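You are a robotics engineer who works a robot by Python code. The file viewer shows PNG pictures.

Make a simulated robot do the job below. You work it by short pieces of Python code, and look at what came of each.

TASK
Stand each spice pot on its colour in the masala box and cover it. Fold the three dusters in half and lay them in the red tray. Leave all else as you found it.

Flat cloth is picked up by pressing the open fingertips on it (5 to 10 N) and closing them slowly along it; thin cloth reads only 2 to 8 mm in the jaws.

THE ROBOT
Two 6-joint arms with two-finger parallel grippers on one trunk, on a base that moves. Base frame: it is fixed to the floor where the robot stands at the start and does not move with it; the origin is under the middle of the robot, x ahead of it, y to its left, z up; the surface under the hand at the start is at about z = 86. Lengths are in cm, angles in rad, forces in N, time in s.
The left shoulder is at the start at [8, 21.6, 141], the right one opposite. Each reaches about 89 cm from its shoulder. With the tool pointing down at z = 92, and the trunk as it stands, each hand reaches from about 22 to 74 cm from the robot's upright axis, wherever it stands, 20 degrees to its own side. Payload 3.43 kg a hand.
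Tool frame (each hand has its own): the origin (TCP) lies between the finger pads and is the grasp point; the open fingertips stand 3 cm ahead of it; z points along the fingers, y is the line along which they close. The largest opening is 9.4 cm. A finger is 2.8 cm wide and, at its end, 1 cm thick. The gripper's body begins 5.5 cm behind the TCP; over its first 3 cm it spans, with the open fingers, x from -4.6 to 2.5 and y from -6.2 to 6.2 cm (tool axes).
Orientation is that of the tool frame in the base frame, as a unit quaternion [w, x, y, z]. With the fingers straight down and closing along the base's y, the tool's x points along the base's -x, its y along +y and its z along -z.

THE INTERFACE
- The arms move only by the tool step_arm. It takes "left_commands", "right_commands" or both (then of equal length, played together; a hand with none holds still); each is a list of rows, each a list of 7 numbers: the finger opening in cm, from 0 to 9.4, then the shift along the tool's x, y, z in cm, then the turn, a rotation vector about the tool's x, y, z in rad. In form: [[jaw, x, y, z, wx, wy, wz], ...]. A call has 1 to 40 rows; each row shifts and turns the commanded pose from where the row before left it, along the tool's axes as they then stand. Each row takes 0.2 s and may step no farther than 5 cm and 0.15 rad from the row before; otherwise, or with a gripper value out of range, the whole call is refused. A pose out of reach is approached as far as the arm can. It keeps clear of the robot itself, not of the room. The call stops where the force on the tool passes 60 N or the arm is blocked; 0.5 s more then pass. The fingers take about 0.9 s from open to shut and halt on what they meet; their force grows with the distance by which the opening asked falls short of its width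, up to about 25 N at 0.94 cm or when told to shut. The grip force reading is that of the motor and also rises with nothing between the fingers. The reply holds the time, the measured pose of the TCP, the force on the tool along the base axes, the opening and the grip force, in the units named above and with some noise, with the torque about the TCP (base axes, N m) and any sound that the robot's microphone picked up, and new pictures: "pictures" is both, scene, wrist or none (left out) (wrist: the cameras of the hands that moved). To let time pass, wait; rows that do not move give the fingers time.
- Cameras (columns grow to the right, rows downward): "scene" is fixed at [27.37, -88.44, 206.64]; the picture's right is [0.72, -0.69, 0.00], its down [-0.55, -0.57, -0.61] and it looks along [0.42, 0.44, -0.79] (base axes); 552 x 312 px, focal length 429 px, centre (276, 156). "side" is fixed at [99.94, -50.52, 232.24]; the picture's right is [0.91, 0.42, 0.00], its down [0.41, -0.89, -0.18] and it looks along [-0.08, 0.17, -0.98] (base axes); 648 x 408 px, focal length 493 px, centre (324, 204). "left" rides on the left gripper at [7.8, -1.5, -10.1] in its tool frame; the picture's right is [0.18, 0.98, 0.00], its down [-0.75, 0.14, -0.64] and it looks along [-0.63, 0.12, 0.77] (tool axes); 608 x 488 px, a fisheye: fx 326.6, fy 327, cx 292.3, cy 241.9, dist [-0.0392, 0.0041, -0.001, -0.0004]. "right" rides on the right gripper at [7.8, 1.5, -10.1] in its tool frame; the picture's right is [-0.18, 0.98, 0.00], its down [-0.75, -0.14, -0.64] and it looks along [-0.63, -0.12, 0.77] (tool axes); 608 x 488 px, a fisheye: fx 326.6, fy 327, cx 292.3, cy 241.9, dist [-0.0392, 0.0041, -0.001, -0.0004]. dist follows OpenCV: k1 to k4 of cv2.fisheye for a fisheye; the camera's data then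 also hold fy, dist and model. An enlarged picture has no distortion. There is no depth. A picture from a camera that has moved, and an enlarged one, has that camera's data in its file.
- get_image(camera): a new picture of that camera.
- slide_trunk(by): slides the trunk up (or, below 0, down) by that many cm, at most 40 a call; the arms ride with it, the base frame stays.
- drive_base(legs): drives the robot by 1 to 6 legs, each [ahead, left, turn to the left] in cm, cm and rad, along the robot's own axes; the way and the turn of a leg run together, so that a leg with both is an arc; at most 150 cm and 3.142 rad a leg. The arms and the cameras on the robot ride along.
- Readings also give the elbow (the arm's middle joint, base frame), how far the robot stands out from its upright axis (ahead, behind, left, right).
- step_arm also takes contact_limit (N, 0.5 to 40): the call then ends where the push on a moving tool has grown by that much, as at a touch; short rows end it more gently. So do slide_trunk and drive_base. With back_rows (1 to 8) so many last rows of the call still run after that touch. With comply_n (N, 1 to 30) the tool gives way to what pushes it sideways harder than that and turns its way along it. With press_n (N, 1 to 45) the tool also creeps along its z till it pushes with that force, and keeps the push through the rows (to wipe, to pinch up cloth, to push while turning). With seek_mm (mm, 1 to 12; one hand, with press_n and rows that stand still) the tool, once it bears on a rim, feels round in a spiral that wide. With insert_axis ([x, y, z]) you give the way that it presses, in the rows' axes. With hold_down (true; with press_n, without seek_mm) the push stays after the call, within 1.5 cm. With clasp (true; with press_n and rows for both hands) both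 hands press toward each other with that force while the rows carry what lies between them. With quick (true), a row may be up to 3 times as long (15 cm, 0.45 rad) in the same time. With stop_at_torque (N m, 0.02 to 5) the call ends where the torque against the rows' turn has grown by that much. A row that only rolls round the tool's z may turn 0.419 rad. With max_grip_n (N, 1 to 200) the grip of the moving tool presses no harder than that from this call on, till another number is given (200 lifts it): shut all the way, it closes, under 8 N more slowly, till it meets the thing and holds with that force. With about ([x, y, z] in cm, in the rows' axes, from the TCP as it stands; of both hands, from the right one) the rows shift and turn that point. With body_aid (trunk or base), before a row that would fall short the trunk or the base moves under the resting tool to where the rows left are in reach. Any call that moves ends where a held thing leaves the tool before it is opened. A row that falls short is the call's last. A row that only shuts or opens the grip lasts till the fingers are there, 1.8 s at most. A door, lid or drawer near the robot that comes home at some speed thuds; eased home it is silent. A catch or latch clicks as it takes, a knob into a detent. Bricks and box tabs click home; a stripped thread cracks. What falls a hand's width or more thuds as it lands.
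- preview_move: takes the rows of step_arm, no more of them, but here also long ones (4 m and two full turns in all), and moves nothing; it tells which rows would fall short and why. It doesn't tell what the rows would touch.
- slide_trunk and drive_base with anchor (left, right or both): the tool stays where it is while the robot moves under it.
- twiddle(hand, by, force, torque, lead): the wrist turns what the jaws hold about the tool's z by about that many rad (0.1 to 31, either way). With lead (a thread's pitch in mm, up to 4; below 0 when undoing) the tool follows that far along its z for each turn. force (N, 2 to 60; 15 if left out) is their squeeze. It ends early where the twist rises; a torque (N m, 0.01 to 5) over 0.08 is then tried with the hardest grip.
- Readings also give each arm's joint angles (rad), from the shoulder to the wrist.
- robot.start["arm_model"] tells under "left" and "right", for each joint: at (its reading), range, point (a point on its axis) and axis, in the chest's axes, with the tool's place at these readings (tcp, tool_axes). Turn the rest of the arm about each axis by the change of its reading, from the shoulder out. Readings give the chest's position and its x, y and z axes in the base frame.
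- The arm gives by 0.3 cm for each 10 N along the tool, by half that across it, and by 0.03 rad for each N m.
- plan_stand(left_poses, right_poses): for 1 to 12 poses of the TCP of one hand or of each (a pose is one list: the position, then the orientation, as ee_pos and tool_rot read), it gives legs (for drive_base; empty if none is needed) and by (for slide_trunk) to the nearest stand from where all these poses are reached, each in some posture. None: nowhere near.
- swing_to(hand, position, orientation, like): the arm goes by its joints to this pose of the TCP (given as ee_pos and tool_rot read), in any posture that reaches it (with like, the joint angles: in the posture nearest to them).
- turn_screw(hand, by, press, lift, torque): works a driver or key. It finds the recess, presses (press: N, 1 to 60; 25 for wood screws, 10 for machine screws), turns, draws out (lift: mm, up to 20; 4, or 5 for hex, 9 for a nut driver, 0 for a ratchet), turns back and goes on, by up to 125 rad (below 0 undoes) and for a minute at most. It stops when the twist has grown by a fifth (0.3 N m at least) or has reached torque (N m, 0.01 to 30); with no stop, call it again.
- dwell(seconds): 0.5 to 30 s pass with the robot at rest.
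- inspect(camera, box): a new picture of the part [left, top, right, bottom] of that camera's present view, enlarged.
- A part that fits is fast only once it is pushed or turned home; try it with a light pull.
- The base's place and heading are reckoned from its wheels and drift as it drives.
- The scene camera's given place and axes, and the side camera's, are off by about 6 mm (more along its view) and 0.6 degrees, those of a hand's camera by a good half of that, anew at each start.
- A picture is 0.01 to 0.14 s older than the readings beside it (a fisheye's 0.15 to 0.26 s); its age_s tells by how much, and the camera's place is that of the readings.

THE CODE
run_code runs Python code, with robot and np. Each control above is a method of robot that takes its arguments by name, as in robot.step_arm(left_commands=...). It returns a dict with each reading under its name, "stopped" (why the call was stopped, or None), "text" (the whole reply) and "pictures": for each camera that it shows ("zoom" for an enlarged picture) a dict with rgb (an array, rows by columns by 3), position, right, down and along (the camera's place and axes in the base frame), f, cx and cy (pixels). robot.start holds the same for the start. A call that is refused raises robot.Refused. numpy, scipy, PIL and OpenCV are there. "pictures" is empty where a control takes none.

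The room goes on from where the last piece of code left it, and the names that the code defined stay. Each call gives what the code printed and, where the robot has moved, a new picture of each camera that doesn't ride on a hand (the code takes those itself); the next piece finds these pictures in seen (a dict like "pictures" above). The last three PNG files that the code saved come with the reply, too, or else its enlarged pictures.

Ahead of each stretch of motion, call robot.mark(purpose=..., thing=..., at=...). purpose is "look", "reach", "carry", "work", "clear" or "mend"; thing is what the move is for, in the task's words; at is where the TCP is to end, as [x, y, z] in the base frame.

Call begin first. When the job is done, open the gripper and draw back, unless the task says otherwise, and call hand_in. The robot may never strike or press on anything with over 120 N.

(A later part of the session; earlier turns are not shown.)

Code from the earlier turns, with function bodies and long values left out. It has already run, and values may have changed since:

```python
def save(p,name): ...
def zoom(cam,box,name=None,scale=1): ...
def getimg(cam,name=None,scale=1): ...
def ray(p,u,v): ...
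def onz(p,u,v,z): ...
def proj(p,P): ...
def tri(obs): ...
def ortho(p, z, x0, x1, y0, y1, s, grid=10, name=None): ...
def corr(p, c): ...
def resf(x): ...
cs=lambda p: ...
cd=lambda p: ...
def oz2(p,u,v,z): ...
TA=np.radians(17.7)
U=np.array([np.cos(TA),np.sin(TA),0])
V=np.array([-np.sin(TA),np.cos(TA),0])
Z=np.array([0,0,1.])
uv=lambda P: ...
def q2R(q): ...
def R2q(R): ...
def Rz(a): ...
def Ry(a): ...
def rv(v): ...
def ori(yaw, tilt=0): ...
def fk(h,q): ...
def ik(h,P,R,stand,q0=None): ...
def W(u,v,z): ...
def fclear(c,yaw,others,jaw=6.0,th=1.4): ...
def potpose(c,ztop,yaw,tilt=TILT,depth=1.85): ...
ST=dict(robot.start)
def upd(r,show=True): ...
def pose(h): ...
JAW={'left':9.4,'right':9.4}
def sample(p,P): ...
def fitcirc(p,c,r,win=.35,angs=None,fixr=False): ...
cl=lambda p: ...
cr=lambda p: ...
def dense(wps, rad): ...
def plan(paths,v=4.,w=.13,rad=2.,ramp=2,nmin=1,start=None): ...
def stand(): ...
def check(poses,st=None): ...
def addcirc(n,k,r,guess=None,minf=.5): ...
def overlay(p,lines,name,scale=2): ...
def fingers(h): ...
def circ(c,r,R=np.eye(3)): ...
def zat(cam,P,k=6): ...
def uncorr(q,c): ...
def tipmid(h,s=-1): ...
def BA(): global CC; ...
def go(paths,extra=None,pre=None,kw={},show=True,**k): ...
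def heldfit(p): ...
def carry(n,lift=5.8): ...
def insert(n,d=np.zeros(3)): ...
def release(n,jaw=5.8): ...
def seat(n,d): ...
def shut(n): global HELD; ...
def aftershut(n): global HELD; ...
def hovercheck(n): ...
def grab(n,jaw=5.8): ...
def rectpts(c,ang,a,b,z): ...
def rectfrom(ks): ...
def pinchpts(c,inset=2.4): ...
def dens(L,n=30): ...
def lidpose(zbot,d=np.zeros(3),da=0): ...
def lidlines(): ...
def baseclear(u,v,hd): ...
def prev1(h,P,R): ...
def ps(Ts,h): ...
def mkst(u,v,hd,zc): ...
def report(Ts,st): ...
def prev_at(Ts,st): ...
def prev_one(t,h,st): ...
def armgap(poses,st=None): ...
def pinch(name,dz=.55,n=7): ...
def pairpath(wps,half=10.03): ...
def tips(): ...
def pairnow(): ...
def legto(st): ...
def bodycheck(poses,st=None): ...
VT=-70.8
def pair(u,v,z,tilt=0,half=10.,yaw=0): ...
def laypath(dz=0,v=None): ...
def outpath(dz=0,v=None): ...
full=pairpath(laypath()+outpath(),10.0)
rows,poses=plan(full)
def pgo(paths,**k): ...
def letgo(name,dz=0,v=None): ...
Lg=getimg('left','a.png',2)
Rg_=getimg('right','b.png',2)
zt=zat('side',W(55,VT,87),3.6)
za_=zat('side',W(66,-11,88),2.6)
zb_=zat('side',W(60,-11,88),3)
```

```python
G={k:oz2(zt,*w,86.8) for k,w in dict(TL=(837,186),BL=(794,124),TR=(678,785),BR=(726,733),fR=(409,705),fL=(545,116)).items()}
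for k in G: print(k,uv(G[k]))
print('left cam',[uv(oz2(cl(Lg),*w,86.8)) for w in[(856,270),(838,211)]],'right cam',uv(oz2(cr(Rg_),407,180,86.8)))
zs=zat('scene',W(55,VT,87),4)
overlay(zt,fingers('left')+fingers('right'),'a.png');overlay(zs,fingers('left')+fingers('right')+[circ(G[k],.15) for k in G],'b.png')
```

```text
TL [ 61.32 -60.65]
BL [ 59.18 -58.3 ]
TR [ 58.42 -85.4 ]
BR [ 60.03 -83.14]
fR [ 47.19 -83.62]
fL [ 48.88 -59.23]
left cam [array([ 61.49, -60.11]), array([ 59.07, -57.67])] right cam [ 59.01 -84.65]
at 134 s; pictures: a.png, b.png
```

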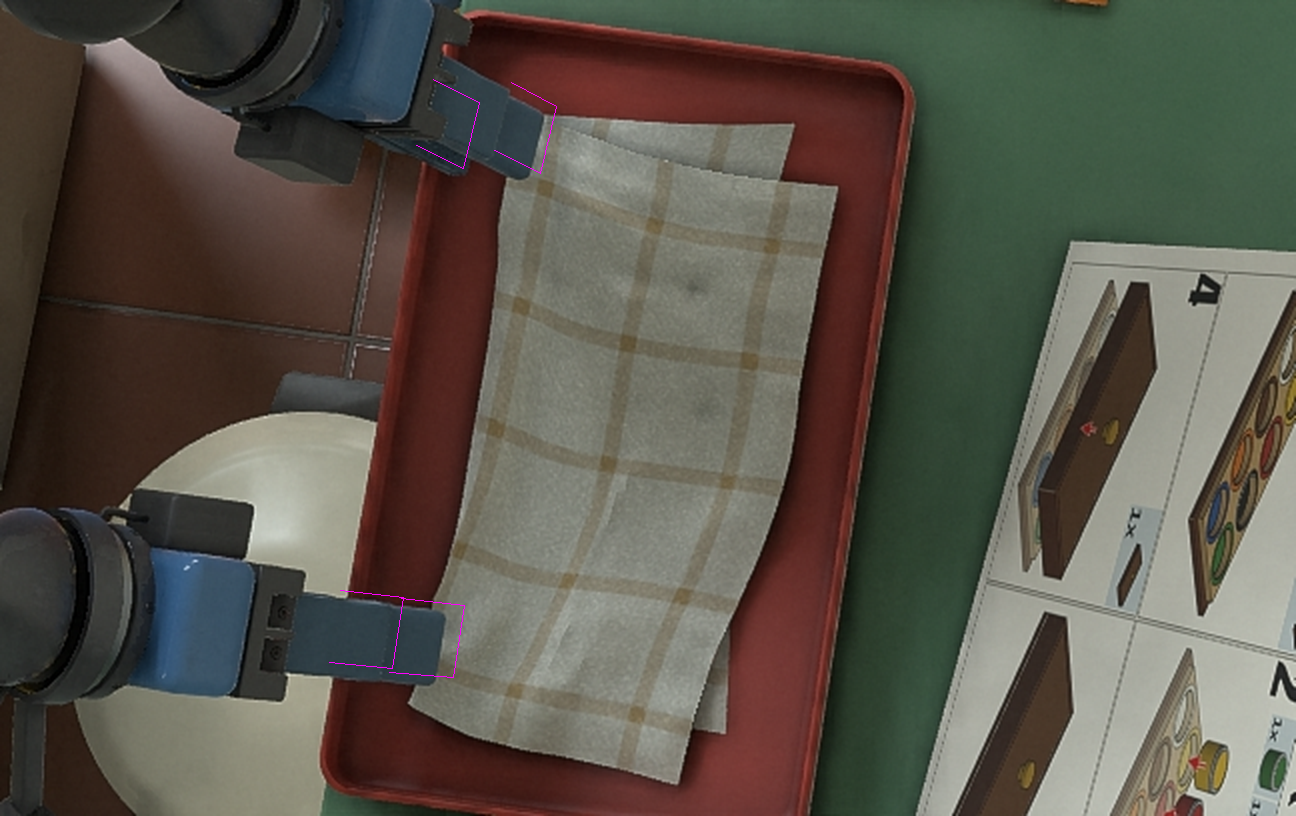

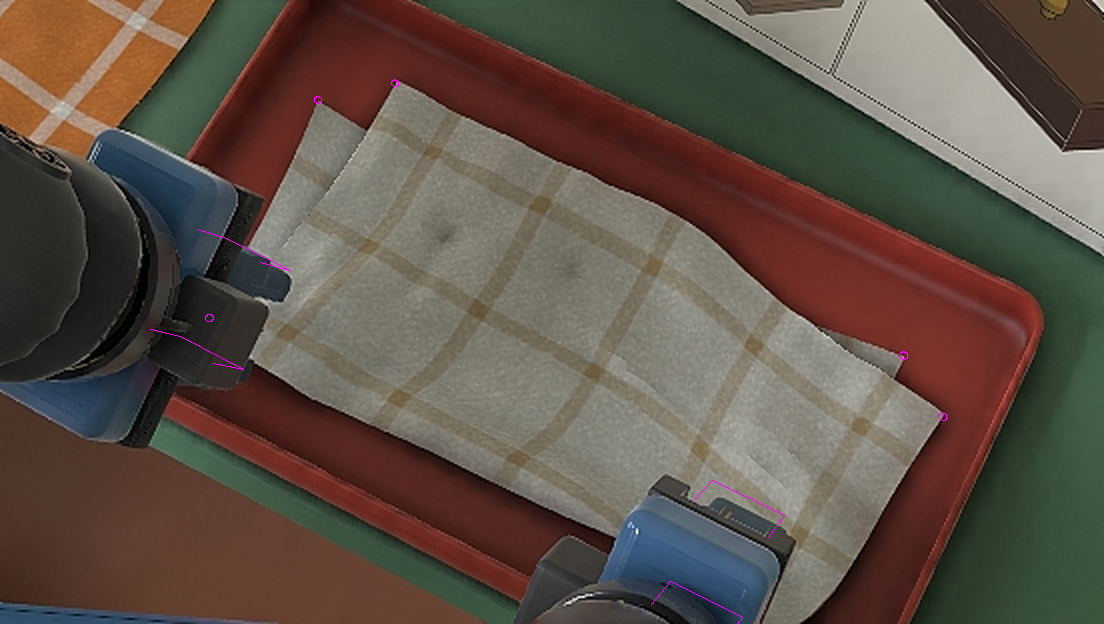

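```python
ODO=dict(c=W(21,-25,0),a=.014,t=np.zeros(3))
def toodo(P): return Rz(ODO['a'])@(P-ODO['c'])+ODO['c']+ODO['t']
Rm=pair(0,0,0,(4,4,0))['left'][1]; tip=toodo(W(61.2,-61.55,87.2)); Pm=tip-3*Rm[:,2]
robot.mark(purpose='mend',thing='grey duster',at=Pm.tolist())
paths={'left':[(Pm+2.5*Z,Rm,0),(Pm,Rm,0)]};rows,poses=plan(paths,v=3,rad=1.5);check(poses)
pv=robot.preview_move(left_commands=rows['left'])['text'];print(pv);assert pv.startswith('every')
go(paths,v=3,rad=1.5)
getimg('left','a.png',2);z=zat('side',tip,6);overlay(z,[],'b.png');overlay(zat('scene',tip,6),[],'c.png')
```

```text
left 8 rows; err 0.02 margin 0.449 (after first 0.449) elbow 0.94..1.25 elbow z 114 [-0.45  0.55  0.    0.94 -0.07 -1.47 -0.28]
every row is in reach
left t 136.1 at [ 77.08 -39.39  90.22] err [-0.05  0.01  0.03] [ 0.09  0.16 -0.04] jaw 0.0 19.8 F [1.6, -0.7, 1.8] chest [28.11, -10.47, 145.97]
at 136 s; pictures: scene, side, a.png, b.png, c.png
```

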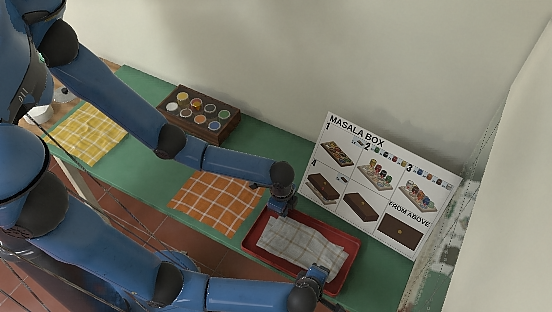

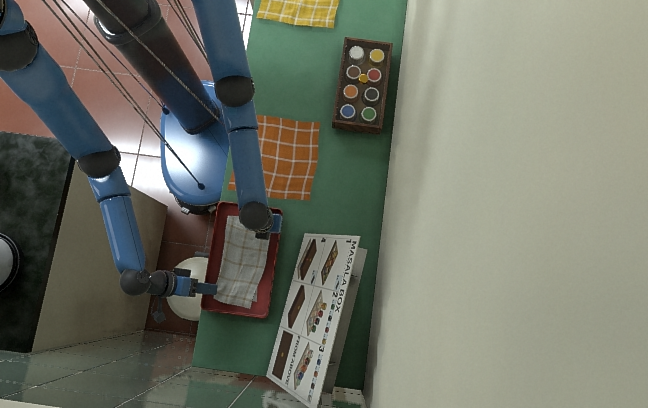

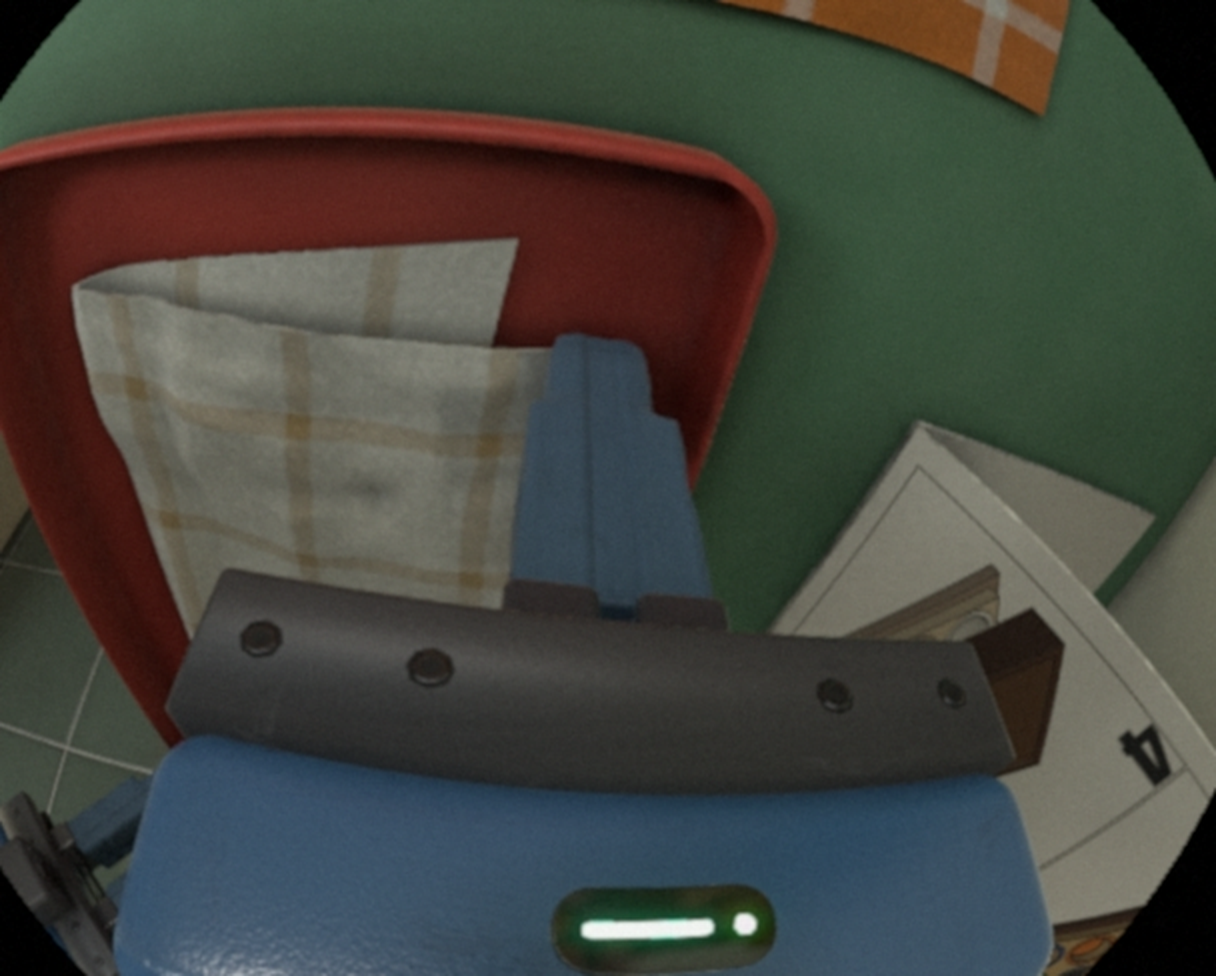

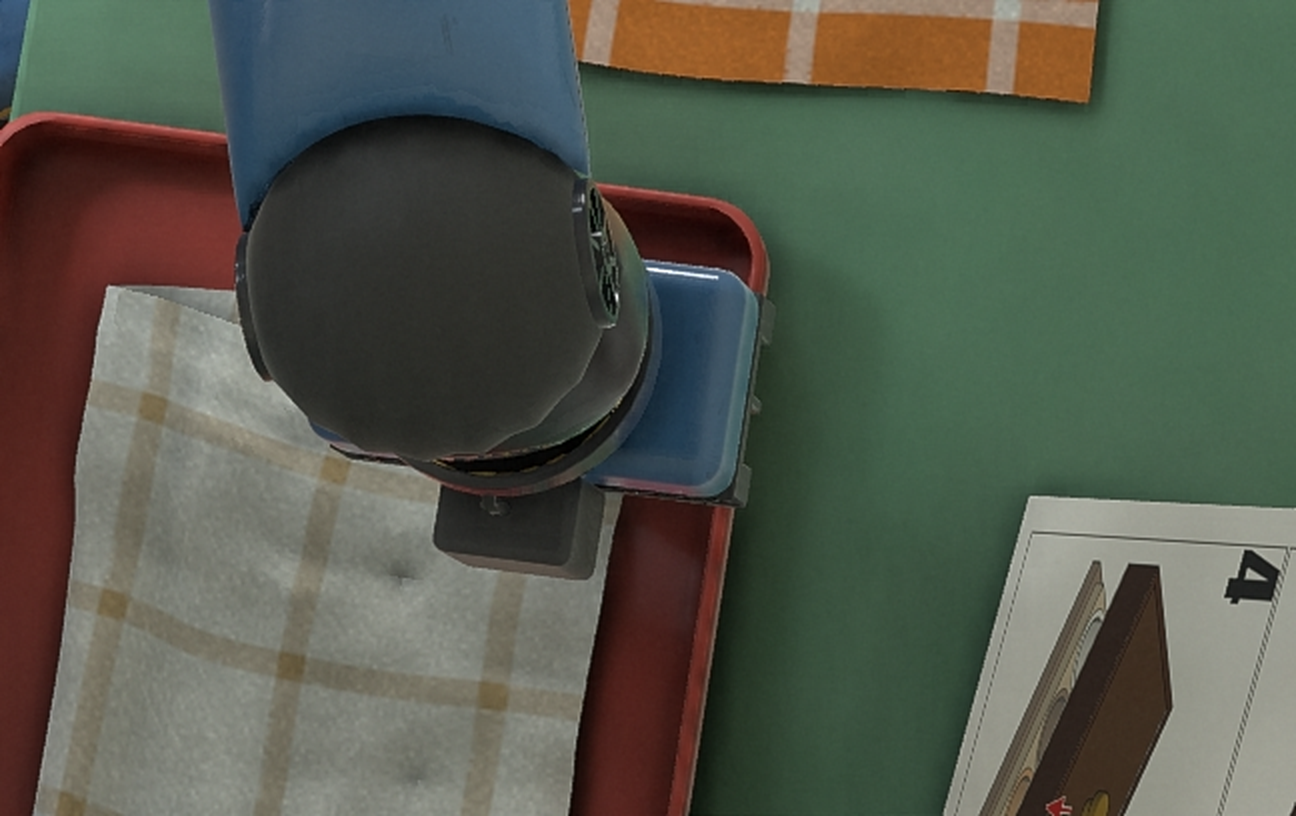

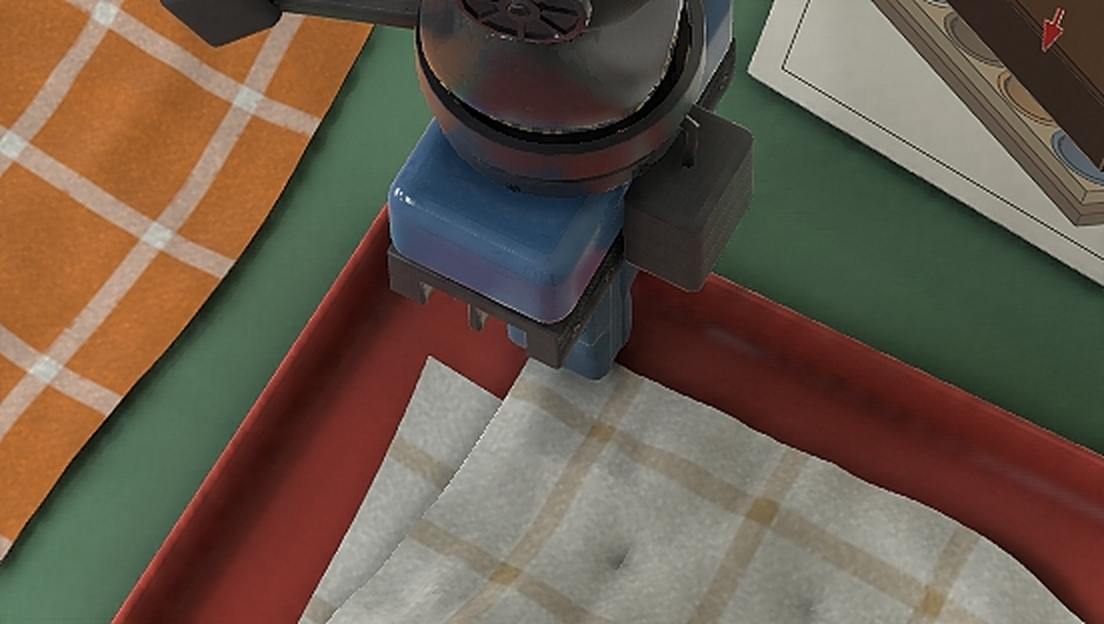

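```python
P,R=pose('left')
row=lambda d:[0]+list(map(float,R.T@d))+[0,0,0]
rows=[row(W(-.15,-.2,-.4)),row(W(0,0,-.25)),row(0*Z)]+[row(W(-.13,.3,0))]*3
r=upd(robot.step_arm(left_commands=rows,press_n=4))
print(uv(tips()['left']),tips()['left'][2])
getimg('left','a.png',2);overlay(zat('scene',W(55,VT,87),4),[circ(G[k],.15) for k in G],'b.png')
```

```text
time_s: 137.6 | left_ee_pos: [76.43, -38.96, 89.62] | left_wrist_force: [3.2, -1.2, 3.1] | left_torque: [-0.22, 0.42, 0.13] | left_grip_width: 0.0 | left_gripper_force: 19.7 | left_joint angles: [-0.457, 0.518, 0.0, 0.97, -0.065, -1.468, -0.276] | right_ee_pos: [68.73, -62.92, 92.67] | right_wrist_force: [1.9, -0.1, -0.8] | right_torque: [-0.03, 0.06, -0.01] | right_grip_width: 2.22 | right_gripper_force: 0.0 | right_joint angles: [0.3, 0.316, 0.0, 1.227, 0.677, -1.269, -2.819] | left joints allow a turn about the tool's z of: [2.618, -3.142] | trunk travel left (down, up): [-79.1, 4.9] | robot x, y, heading: [28.06, -10.21, -0.523] | chest position: [28.11, -10.44, 145.97]
[ 61.17 -60.36] 86.62701635850993
at 138 s; pictures: scene, side, a.png, b.png
```

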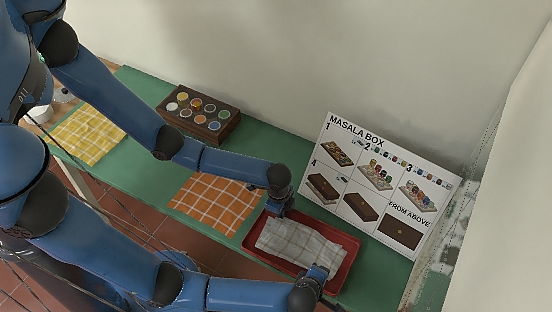

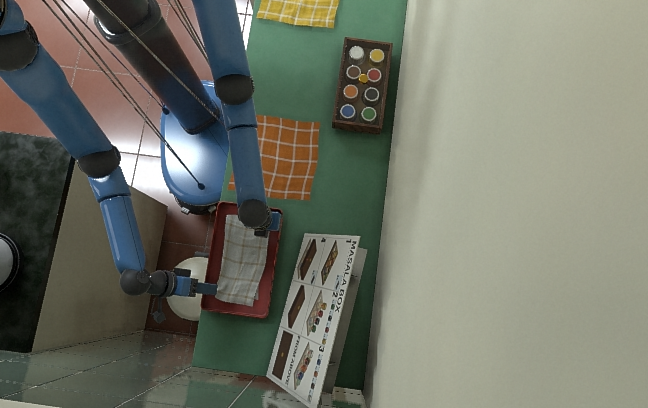

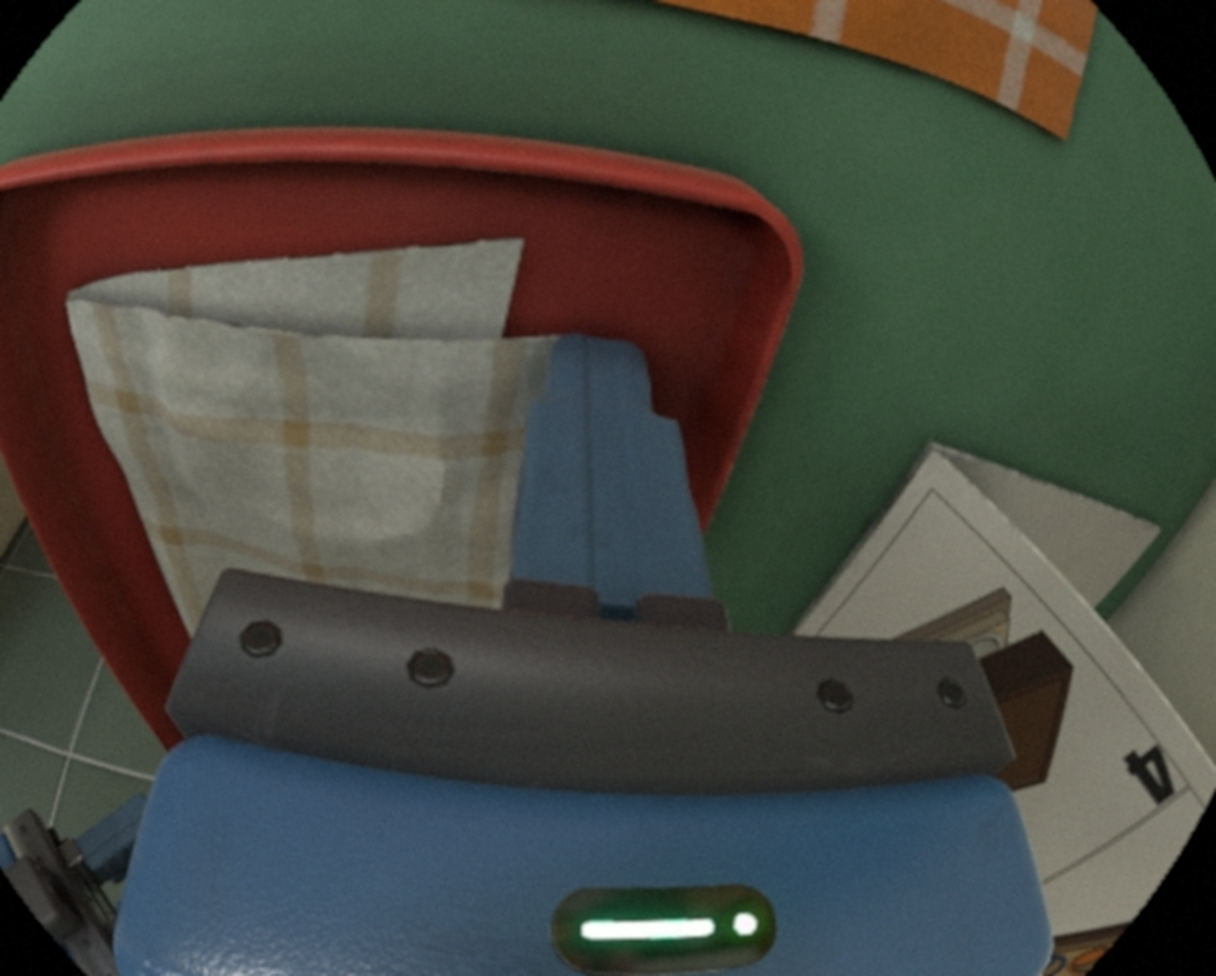

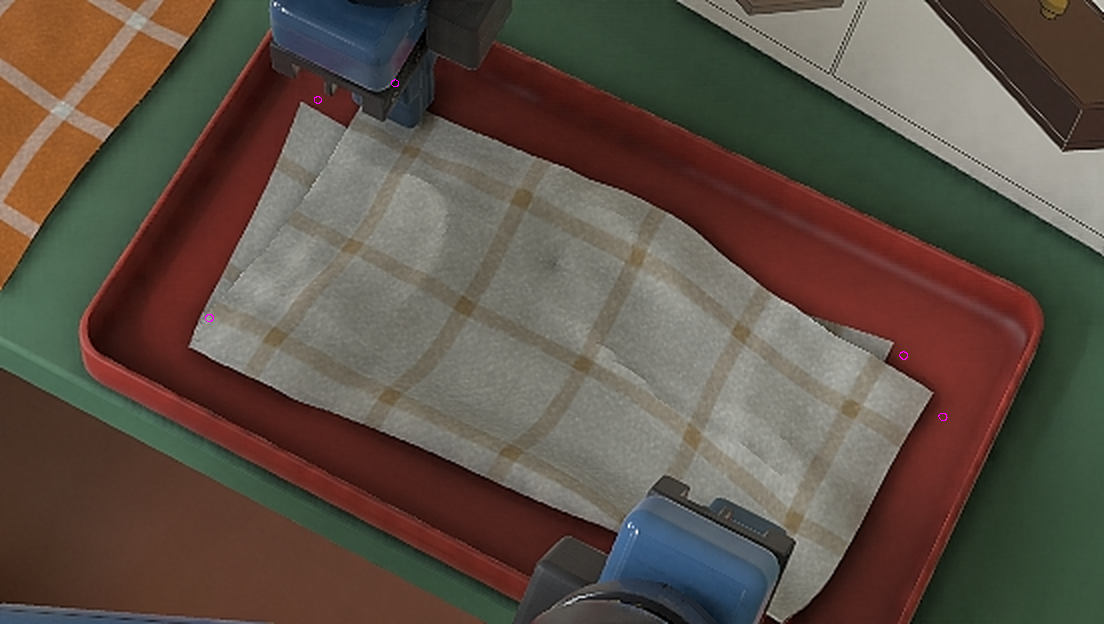

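```python
zs=zat('scene',W(55,VT,87),4)
BR=oz2(zs,893,343,86.8);TR=oz2(zs,934,394,86.8);X1=oz2(zs,884,362,86.8);X2=oz2(zs,812,317,86.8);BL=oz2(zs,301,102,86.8)
print(uv(BR),uv(TR),uv(X1),uv(X2),uv(BL))
def rpose(cp,tilt,roll):
    R=rv(-V*np.radians(tilt))@rv(-U*np.radians(roll))@ori(90)
    cs_=[R@np.array([a,b,3]) for a in(-1.15,1.15) for b in(-.8,.8)]; lo=min(c[2] for c in cs_)
    near=R@np.array([0,.8,3]) if (R@np.array([0,.8,3]))[2]<(R@np.array([0,-.8,3]))[2] else R@np.array([0,-.8,3])
    P=cp-near;P[2]=cp[2]-lo;return P,R
cp=toodo(W(uv(BR)[0]-.45,uv(BR)[1]+.5,86.55))
for t,ro in[(20,0),(25,0),(30,0),(20,4),(25,4),(30,4),(15,6)]:
    P,R=rpose(cp,t,ro);q,e,m,pt=ik('right',P,R,stand(),ST['right_joint angles']);print(t,ro,q[3].round(2),round(e,2),uv(pt[4]),prev1('right',P,R)[:110])
```

```text
[ 60.31 -82.58] [ 59.11 -84.75] [ 59.42 -82.59] [ 59.84 -79.44] [ 58.77 -57.75]
20 0 0.2 12.9 [ 55.4  -83.57] right hand would fall short: row 1 (row 1: the arm is stretched; short by 1.1 cm and 0.035 rad; the last pose 
25 0 0.2 0.24 [ 51.28 -81.29] every row is in reach
30 0 0.39 0.01 [ 49.59 -81.53] every row is in reach
20 4 0.27 0.02 [ 53.37 -79.88] every row is in reach
25 4 0.51 0.01 [ 51.46 -79.89] every row is in reach
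30 4 0.6 0.0 [ 49.62 -79.9 ] every row is in reach
15 6 0.2 0.36 [ 55.07 -78.76] right hand would fall short: row 1 (row 1: the arm is stretched; short by 0.4 cm and 0.017 rad; the last pose
at 138 s; pictures: scene, side, 287_zoom.png
```

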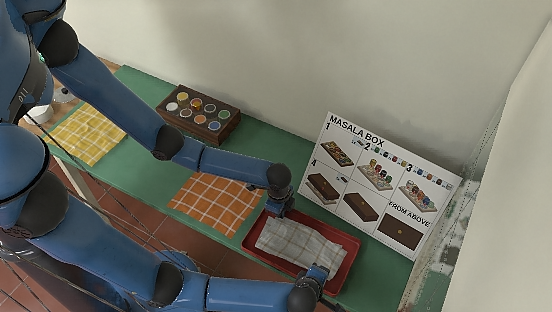

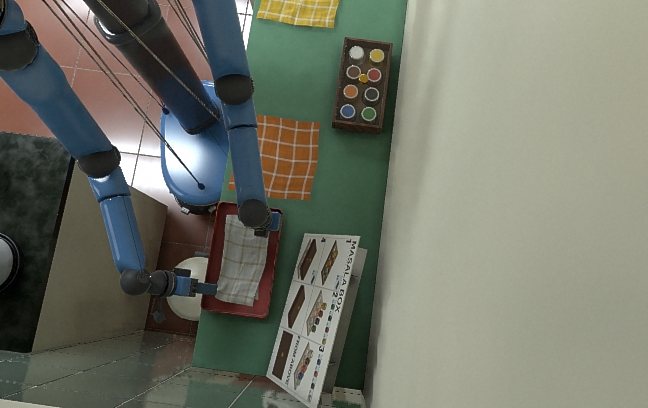

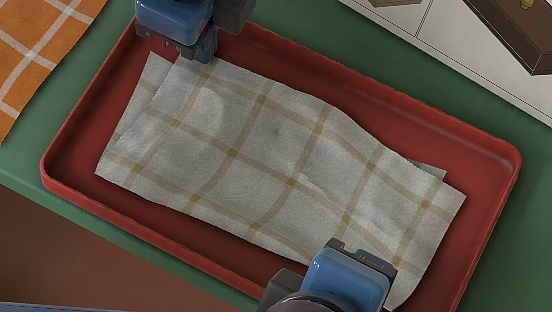

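```python
cp=toodo(W(59.95,-82.2,87.1));P,R=rpose(cp,28,3)
robot.mark(purpose='mend',thing='grey duster',at=P.tolist())
paths={'right':[(P+1.8*Z-1*U,R,0),(P,R,0)]};rows,poses=plan(paths,v=2.6,rad=1.5);check(poses)
pv=robot.preview_move(right_commands=rows['right'])['text'];print(pv);assert pv.startswith('every')
go(paths,v=2.6,rad=1.5);print(ST['left_wrist_force'],tips())
getimg('right','a.png',2);overlay(zat('side',cp,6),[],'b.png');overlay(zat('scene',cp,6),[],'c.png')
```

```text
right 8 rows; err 0.02 margin 0.183 (after first 0.203) elbow 0.56..1.22 elbow z 113 [ 0.01  0.71  0.    0.56  0.4  -0.93 -2.58]
every row is in reach
right t 139.7 at [ 82.02 -59.41  90.22] err [ 0.04 -0.03  0.05] [-0.14 -0.34  0.04] jaw 0.0 18.4 F [-1.1, 0.0, 1.5] chest [28.11, -10.45, 145.97]
[3.1, -1.2, 3.8] {'left': array([ 76.61, -38.89,  86.63]), 'right': array([ 83.42, -59.14,  87.58])}
at 140 s; pictures: scene, side, a.png, b.png, c.png
```

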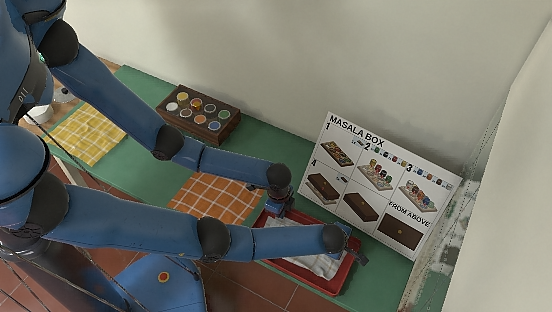

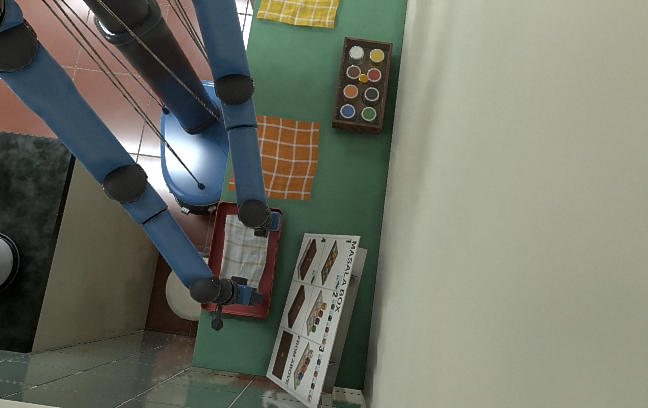

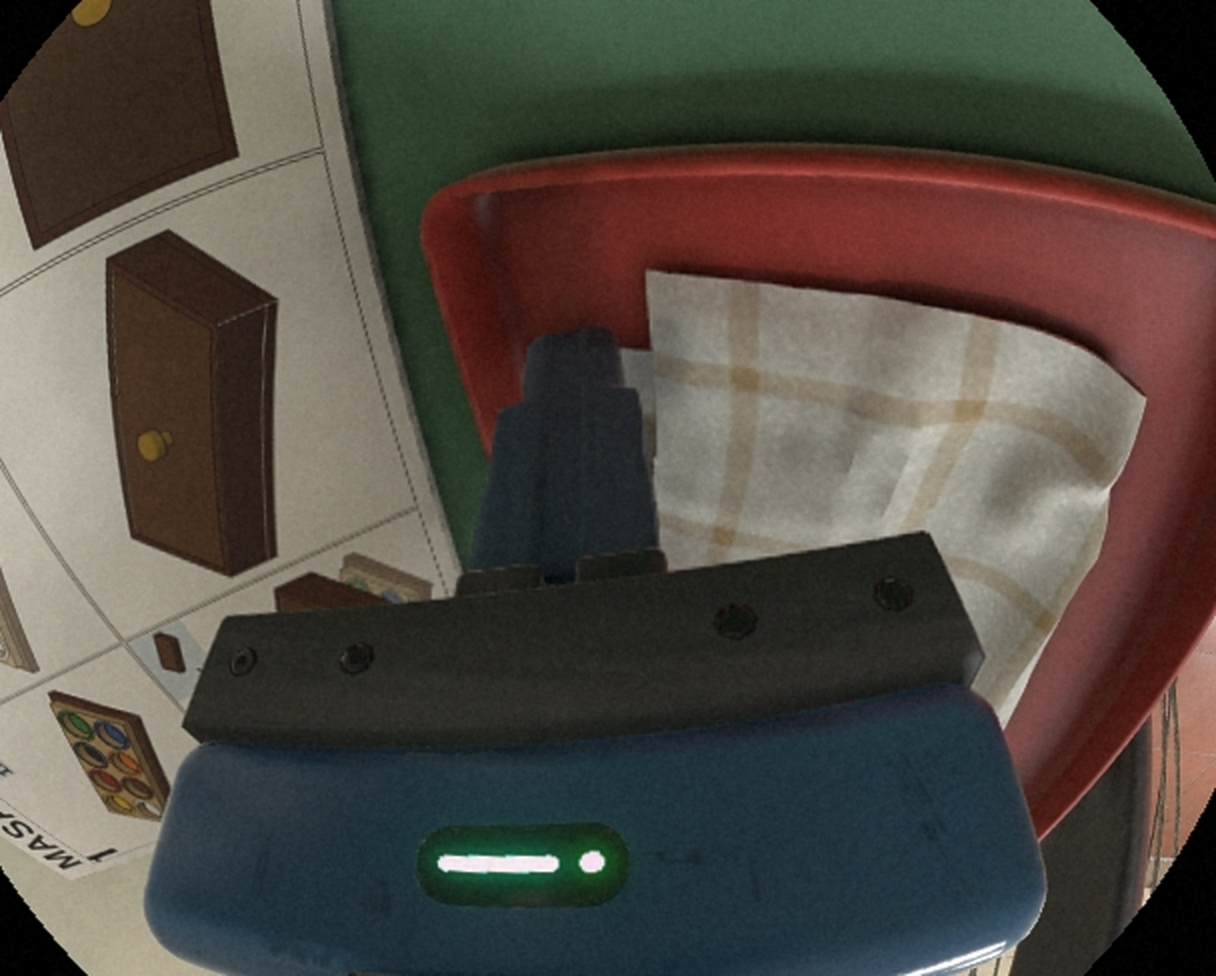

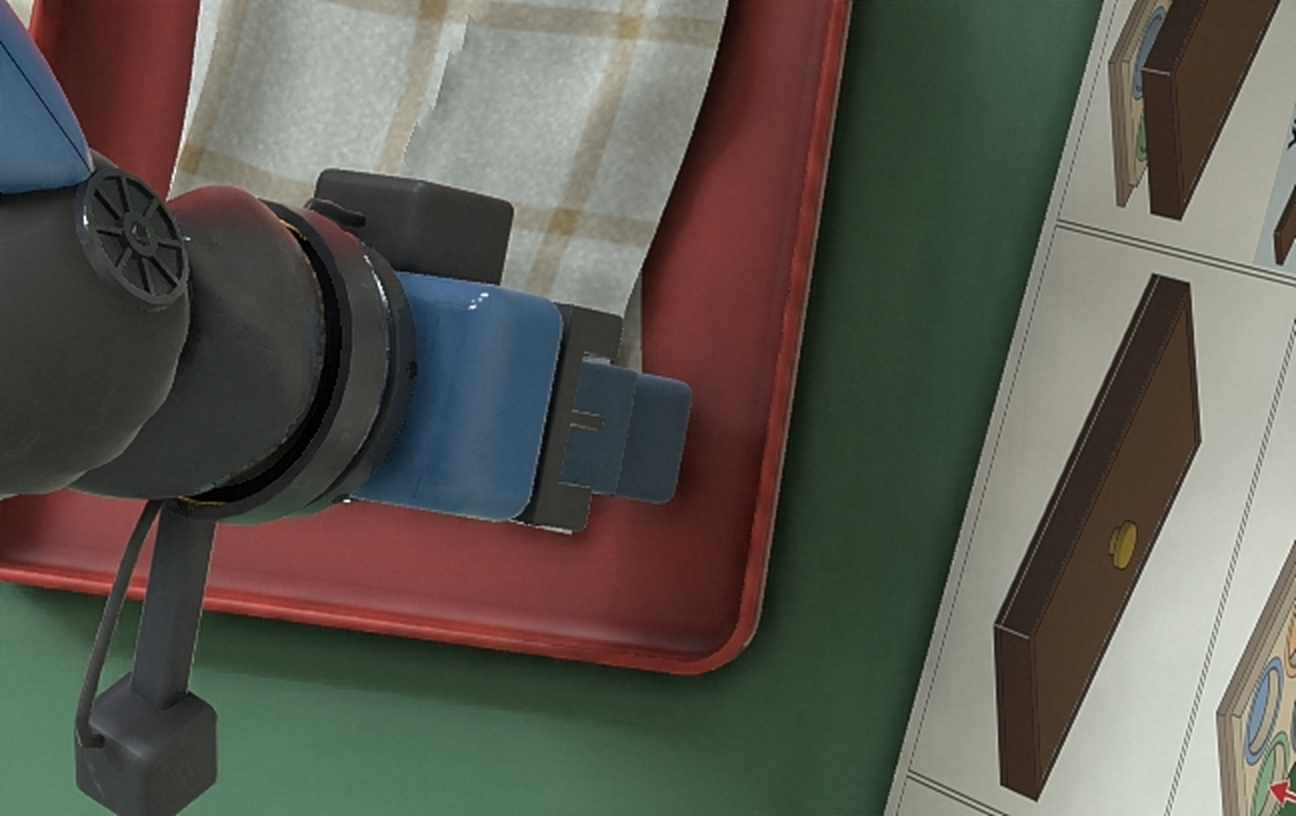

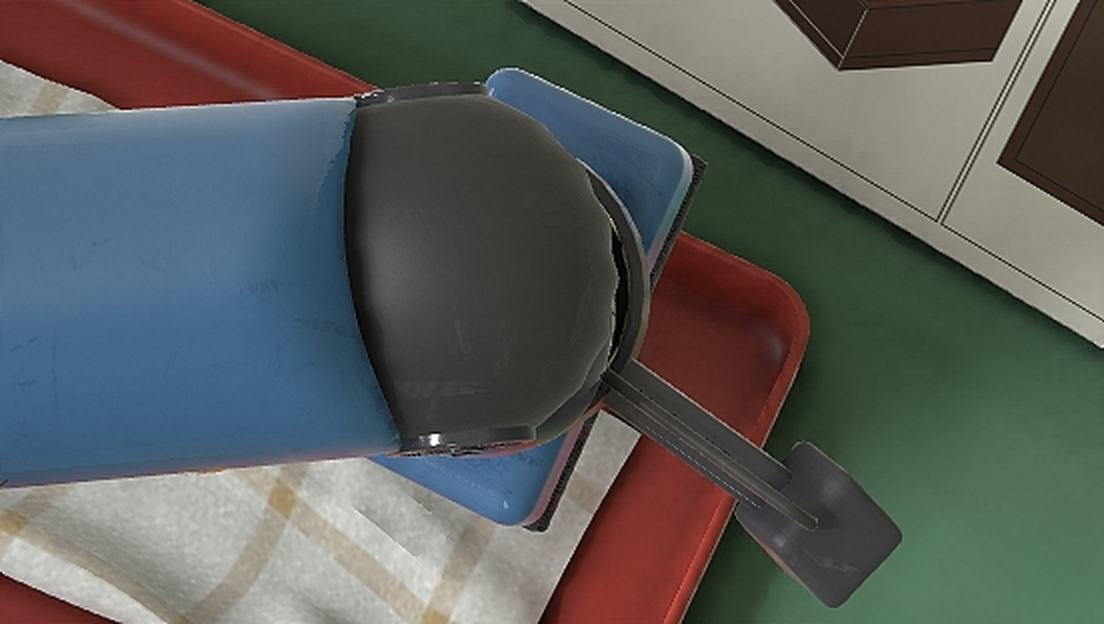

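```python
def rowh(h,d,j=0): return [j]+list(map(float,pose(h)[1].T@d))+[0,0,0]
rl=[rowh('left',0*Z)]*3+[rowh('left',W(-.12,.25,0))]*4
rr=[rowh('right',W(-.1,-.25,-.35)),rowh('right',W(0,0,-.25)),rowh('right',0*Z)]+[rowh('right',W(0,-.22,0))]*4
r=upd(robot.step_arm(left_commands=rl,right_commands=rr,press_n=4));print(tips())
getimg('left','a.png',2);getimg('right','b.png',2);overlay(zat('side',W(55,VT,87),3.6),[],'c.png')
```

```text
time_s: 141.5 | left_ee_pos: [75.69, -38.18, 89.61] | left_wrist_force: [3.9, -2.9, 6.6] | left_torque: [0.23, 0.46, 0.07] | left_grip_width: 0.0 | left_gripper_force: 19.5 | left_joint angles: [-0.461, 0.48, 0.0, 1.035, -0.065, -1.492, -0.274] | right_ee_pos: [82.34, -60.46, 89.68] | right_wrist_force: [-1.3, 1.8, 4.2] | right_torque: [-0.01, 0.01, -0.16] | right_grip_width: 0.0 | right_gripper_force: 18.2 | right_joint angles: [0.023, 0.836, 0.0, 0.3, 0.459, -0.808, -2.676] | left joints allow a turn about the tool's z of: [2.618, -3.142] | right joints allow a turn about the tool's z of: [5.76, -0.349] | trunk travel left (down, up): [-79.1, 4.9] | robot x, y, heading: [28.06, -10.21, -0.523] | chest position: [28.07, -10.38, 145.97]
{'left': array([ 75.9 , -38.13,  86.62]), 'right': array([ 83.75, -60.18,  87.04])}
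at 142 s; pictures: scene, side, a.png, b.png, c.png
```

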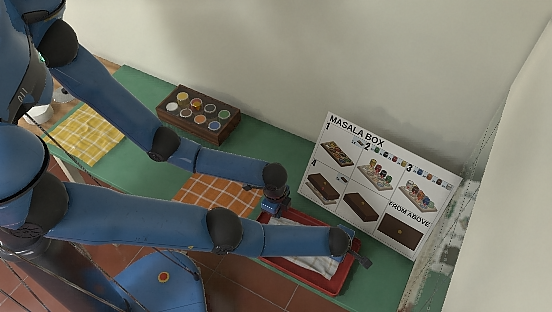

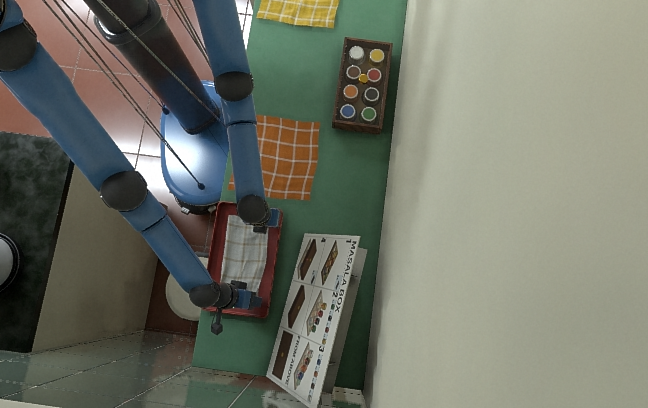

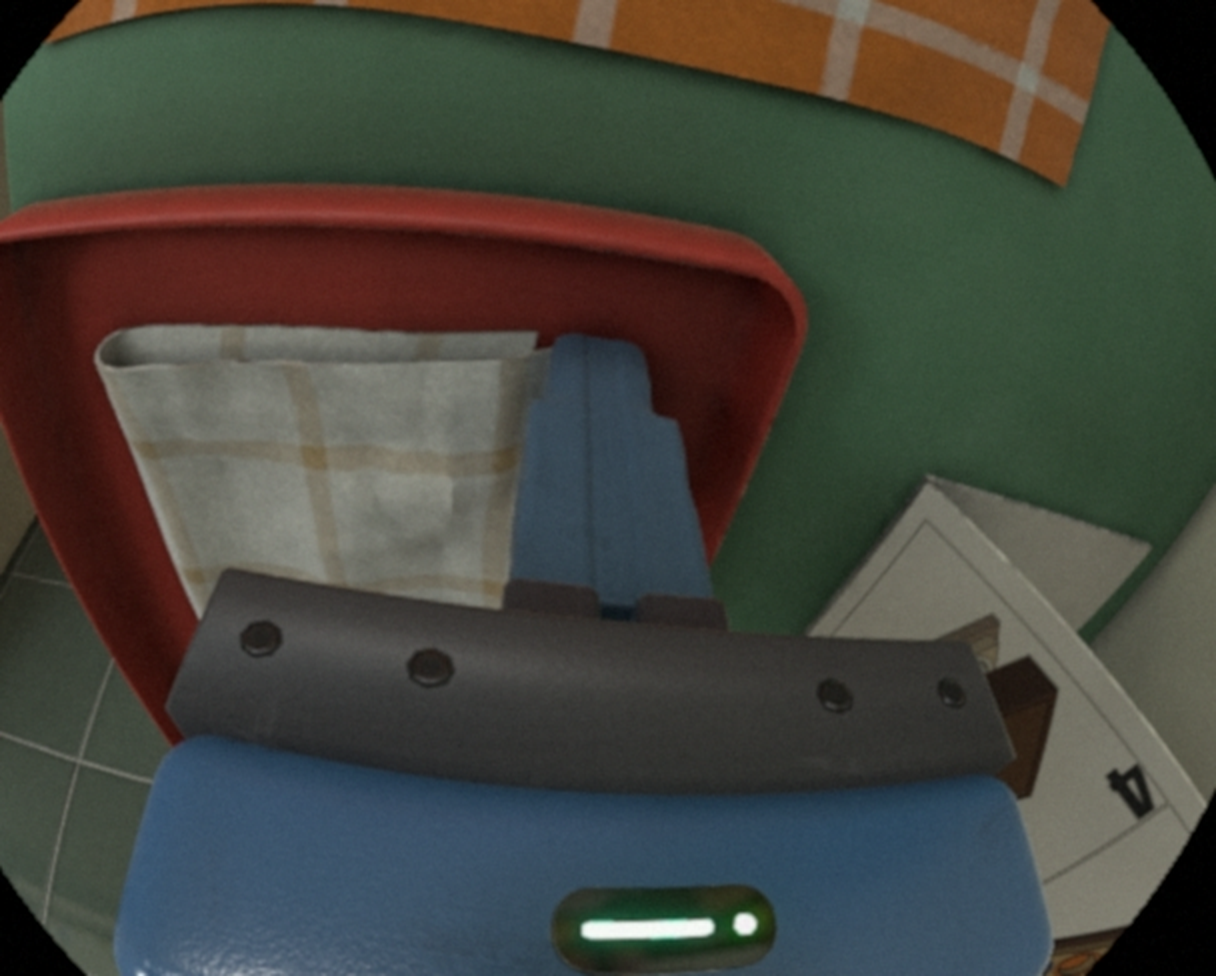

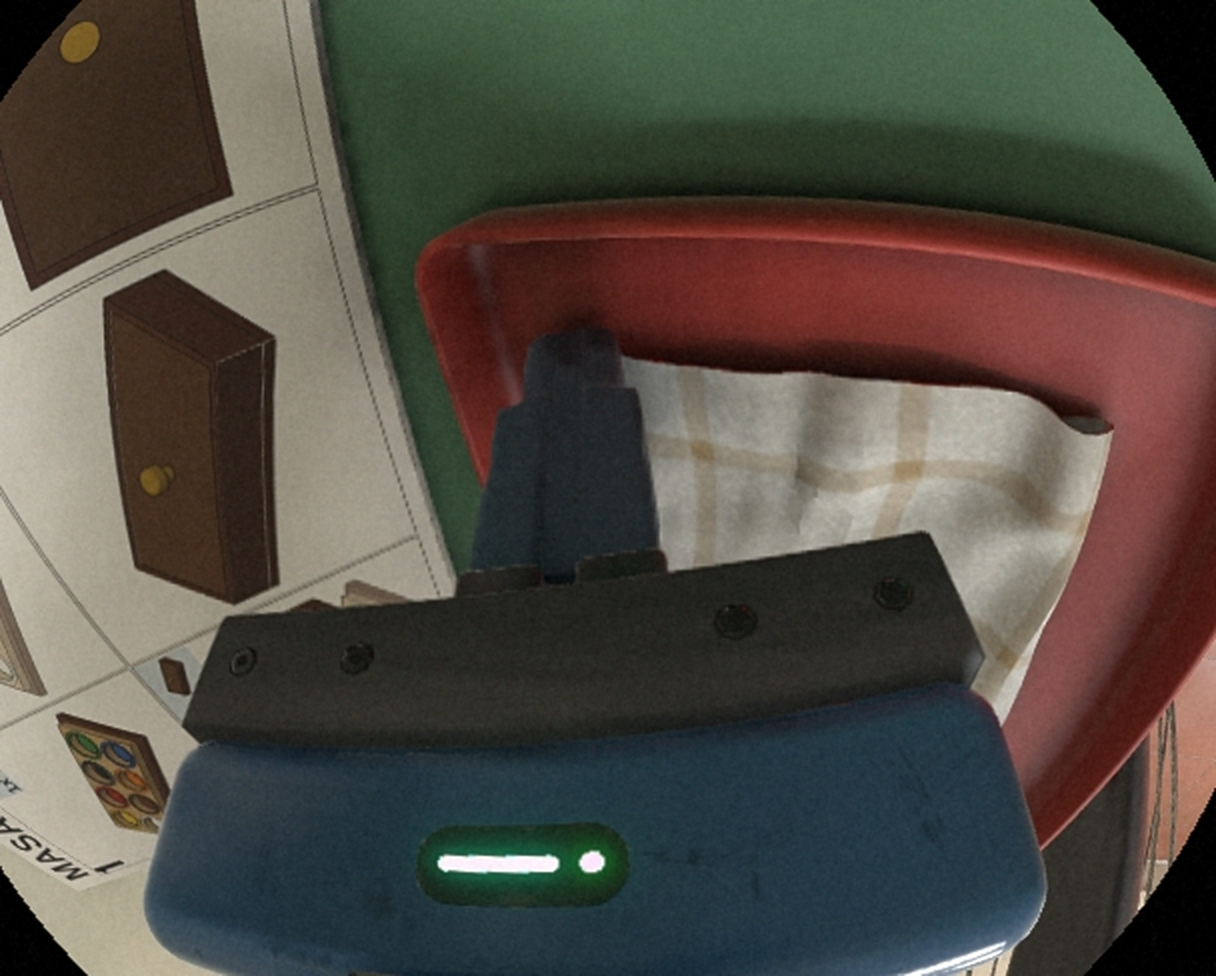

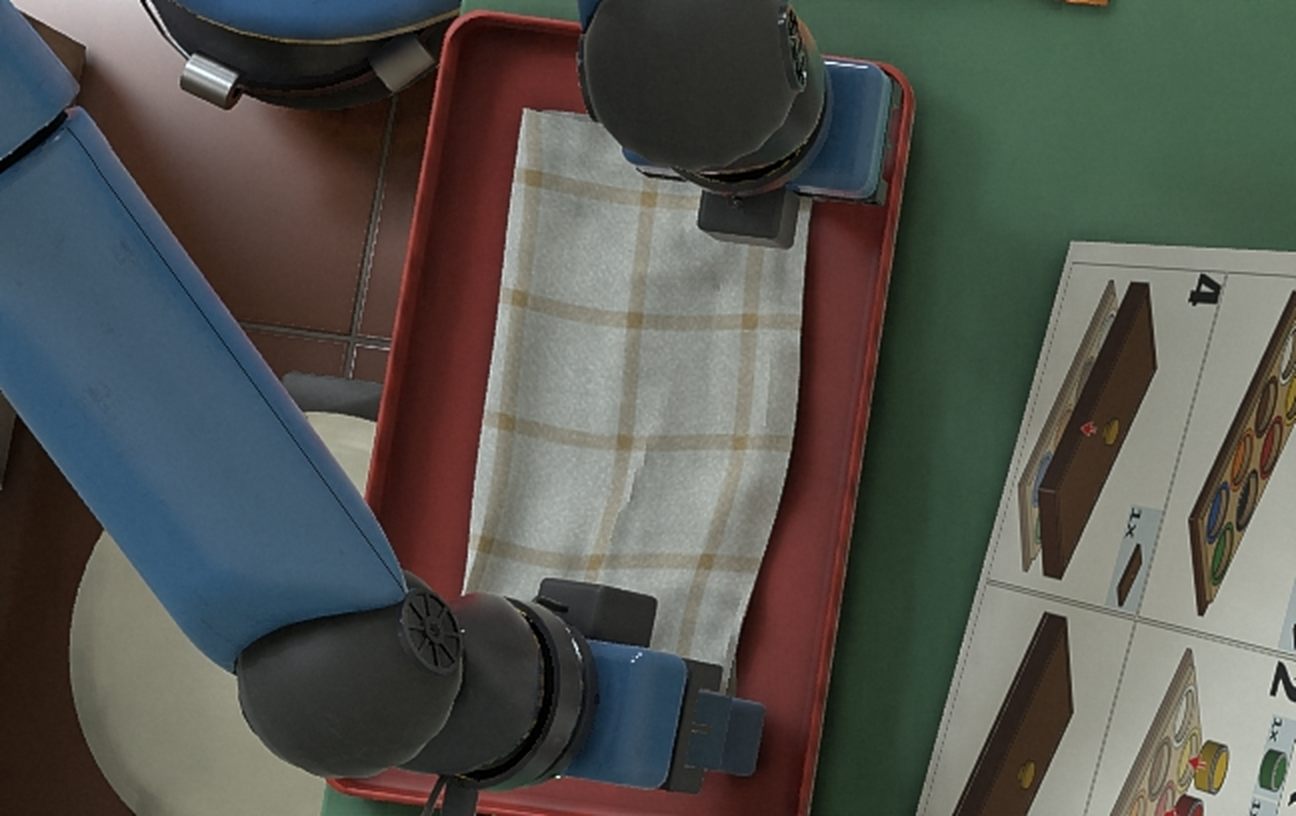

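```python
def clothpose(c,z=86.8,off=.45):
    l,r_,a,_=pinchpts(c);out={}
    for h,p,s in(('left',l,1),('right',r_,-1)):
        out[h]=(toodo(np.r_[p[:2],z+3]+s*off*U),ori(a+np.degrees(ODO['a'])-90*s))
    return out
JO=4.2
T=clothpose('o');paths={}
for h in T:
    P,R=pose(h);paths[h]=[(P+2*Z,R,0),(P+4.6*Z,R,0),(T[h][0]+3.6*Z,T[h][1],JO),T[h]+(JO,)]
robot.mark(purpose='reach',thing='orange duster',at=T['right'][0].tolist())
pgo(paths,v=3.4,rad=[1,1.3,1.8])
Lo=getimg('left','a.png',2);Ro=getimg('right','b.png',2);zo0=zat('side',W(56,-57,87),1.8);overlay(zo0,[],'c.png')
```

```text
left 15 rows; err 0.02 margin 0.188 (after first 0.188) elbow 1.03..2.10 elbow z 110 [-0.09 -0.33  0.    2.01 -0.   -1.68 -0.64]
right 15 rows; err 0.02 margin 0.240 (after first 0.301) elbow 0.27..1.41 elbow z 113 [-0.62  0.32  0.    1.29  0.   -1.61 -1.8 ]
left inward -0.46 elbow-trunk 23.6
right inward -0.02 elbow-trunk 30.9
gap 20.0
left t 145.7 at [65.15 -9.11 89.74] err [-0.09  0.13 -0.06] [ 0.55  0.17 -0.12] jaw 4.18 0.1 F [0.3, 0.7, 1.4] chest [28.12, -10.42, 145.96]
right t 145.7 at [ 70.79 -28.43  89.63] err [ 0.01  0.02 -0.17] [-0.21  0.29 -0.12] jaw 4.26 0.0 F [0.3, 0.4, -0.7] chest [28.12, -10.42, 145.96]
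at 146 s; pictures: scene, side, a.png, b.png, c.png
```

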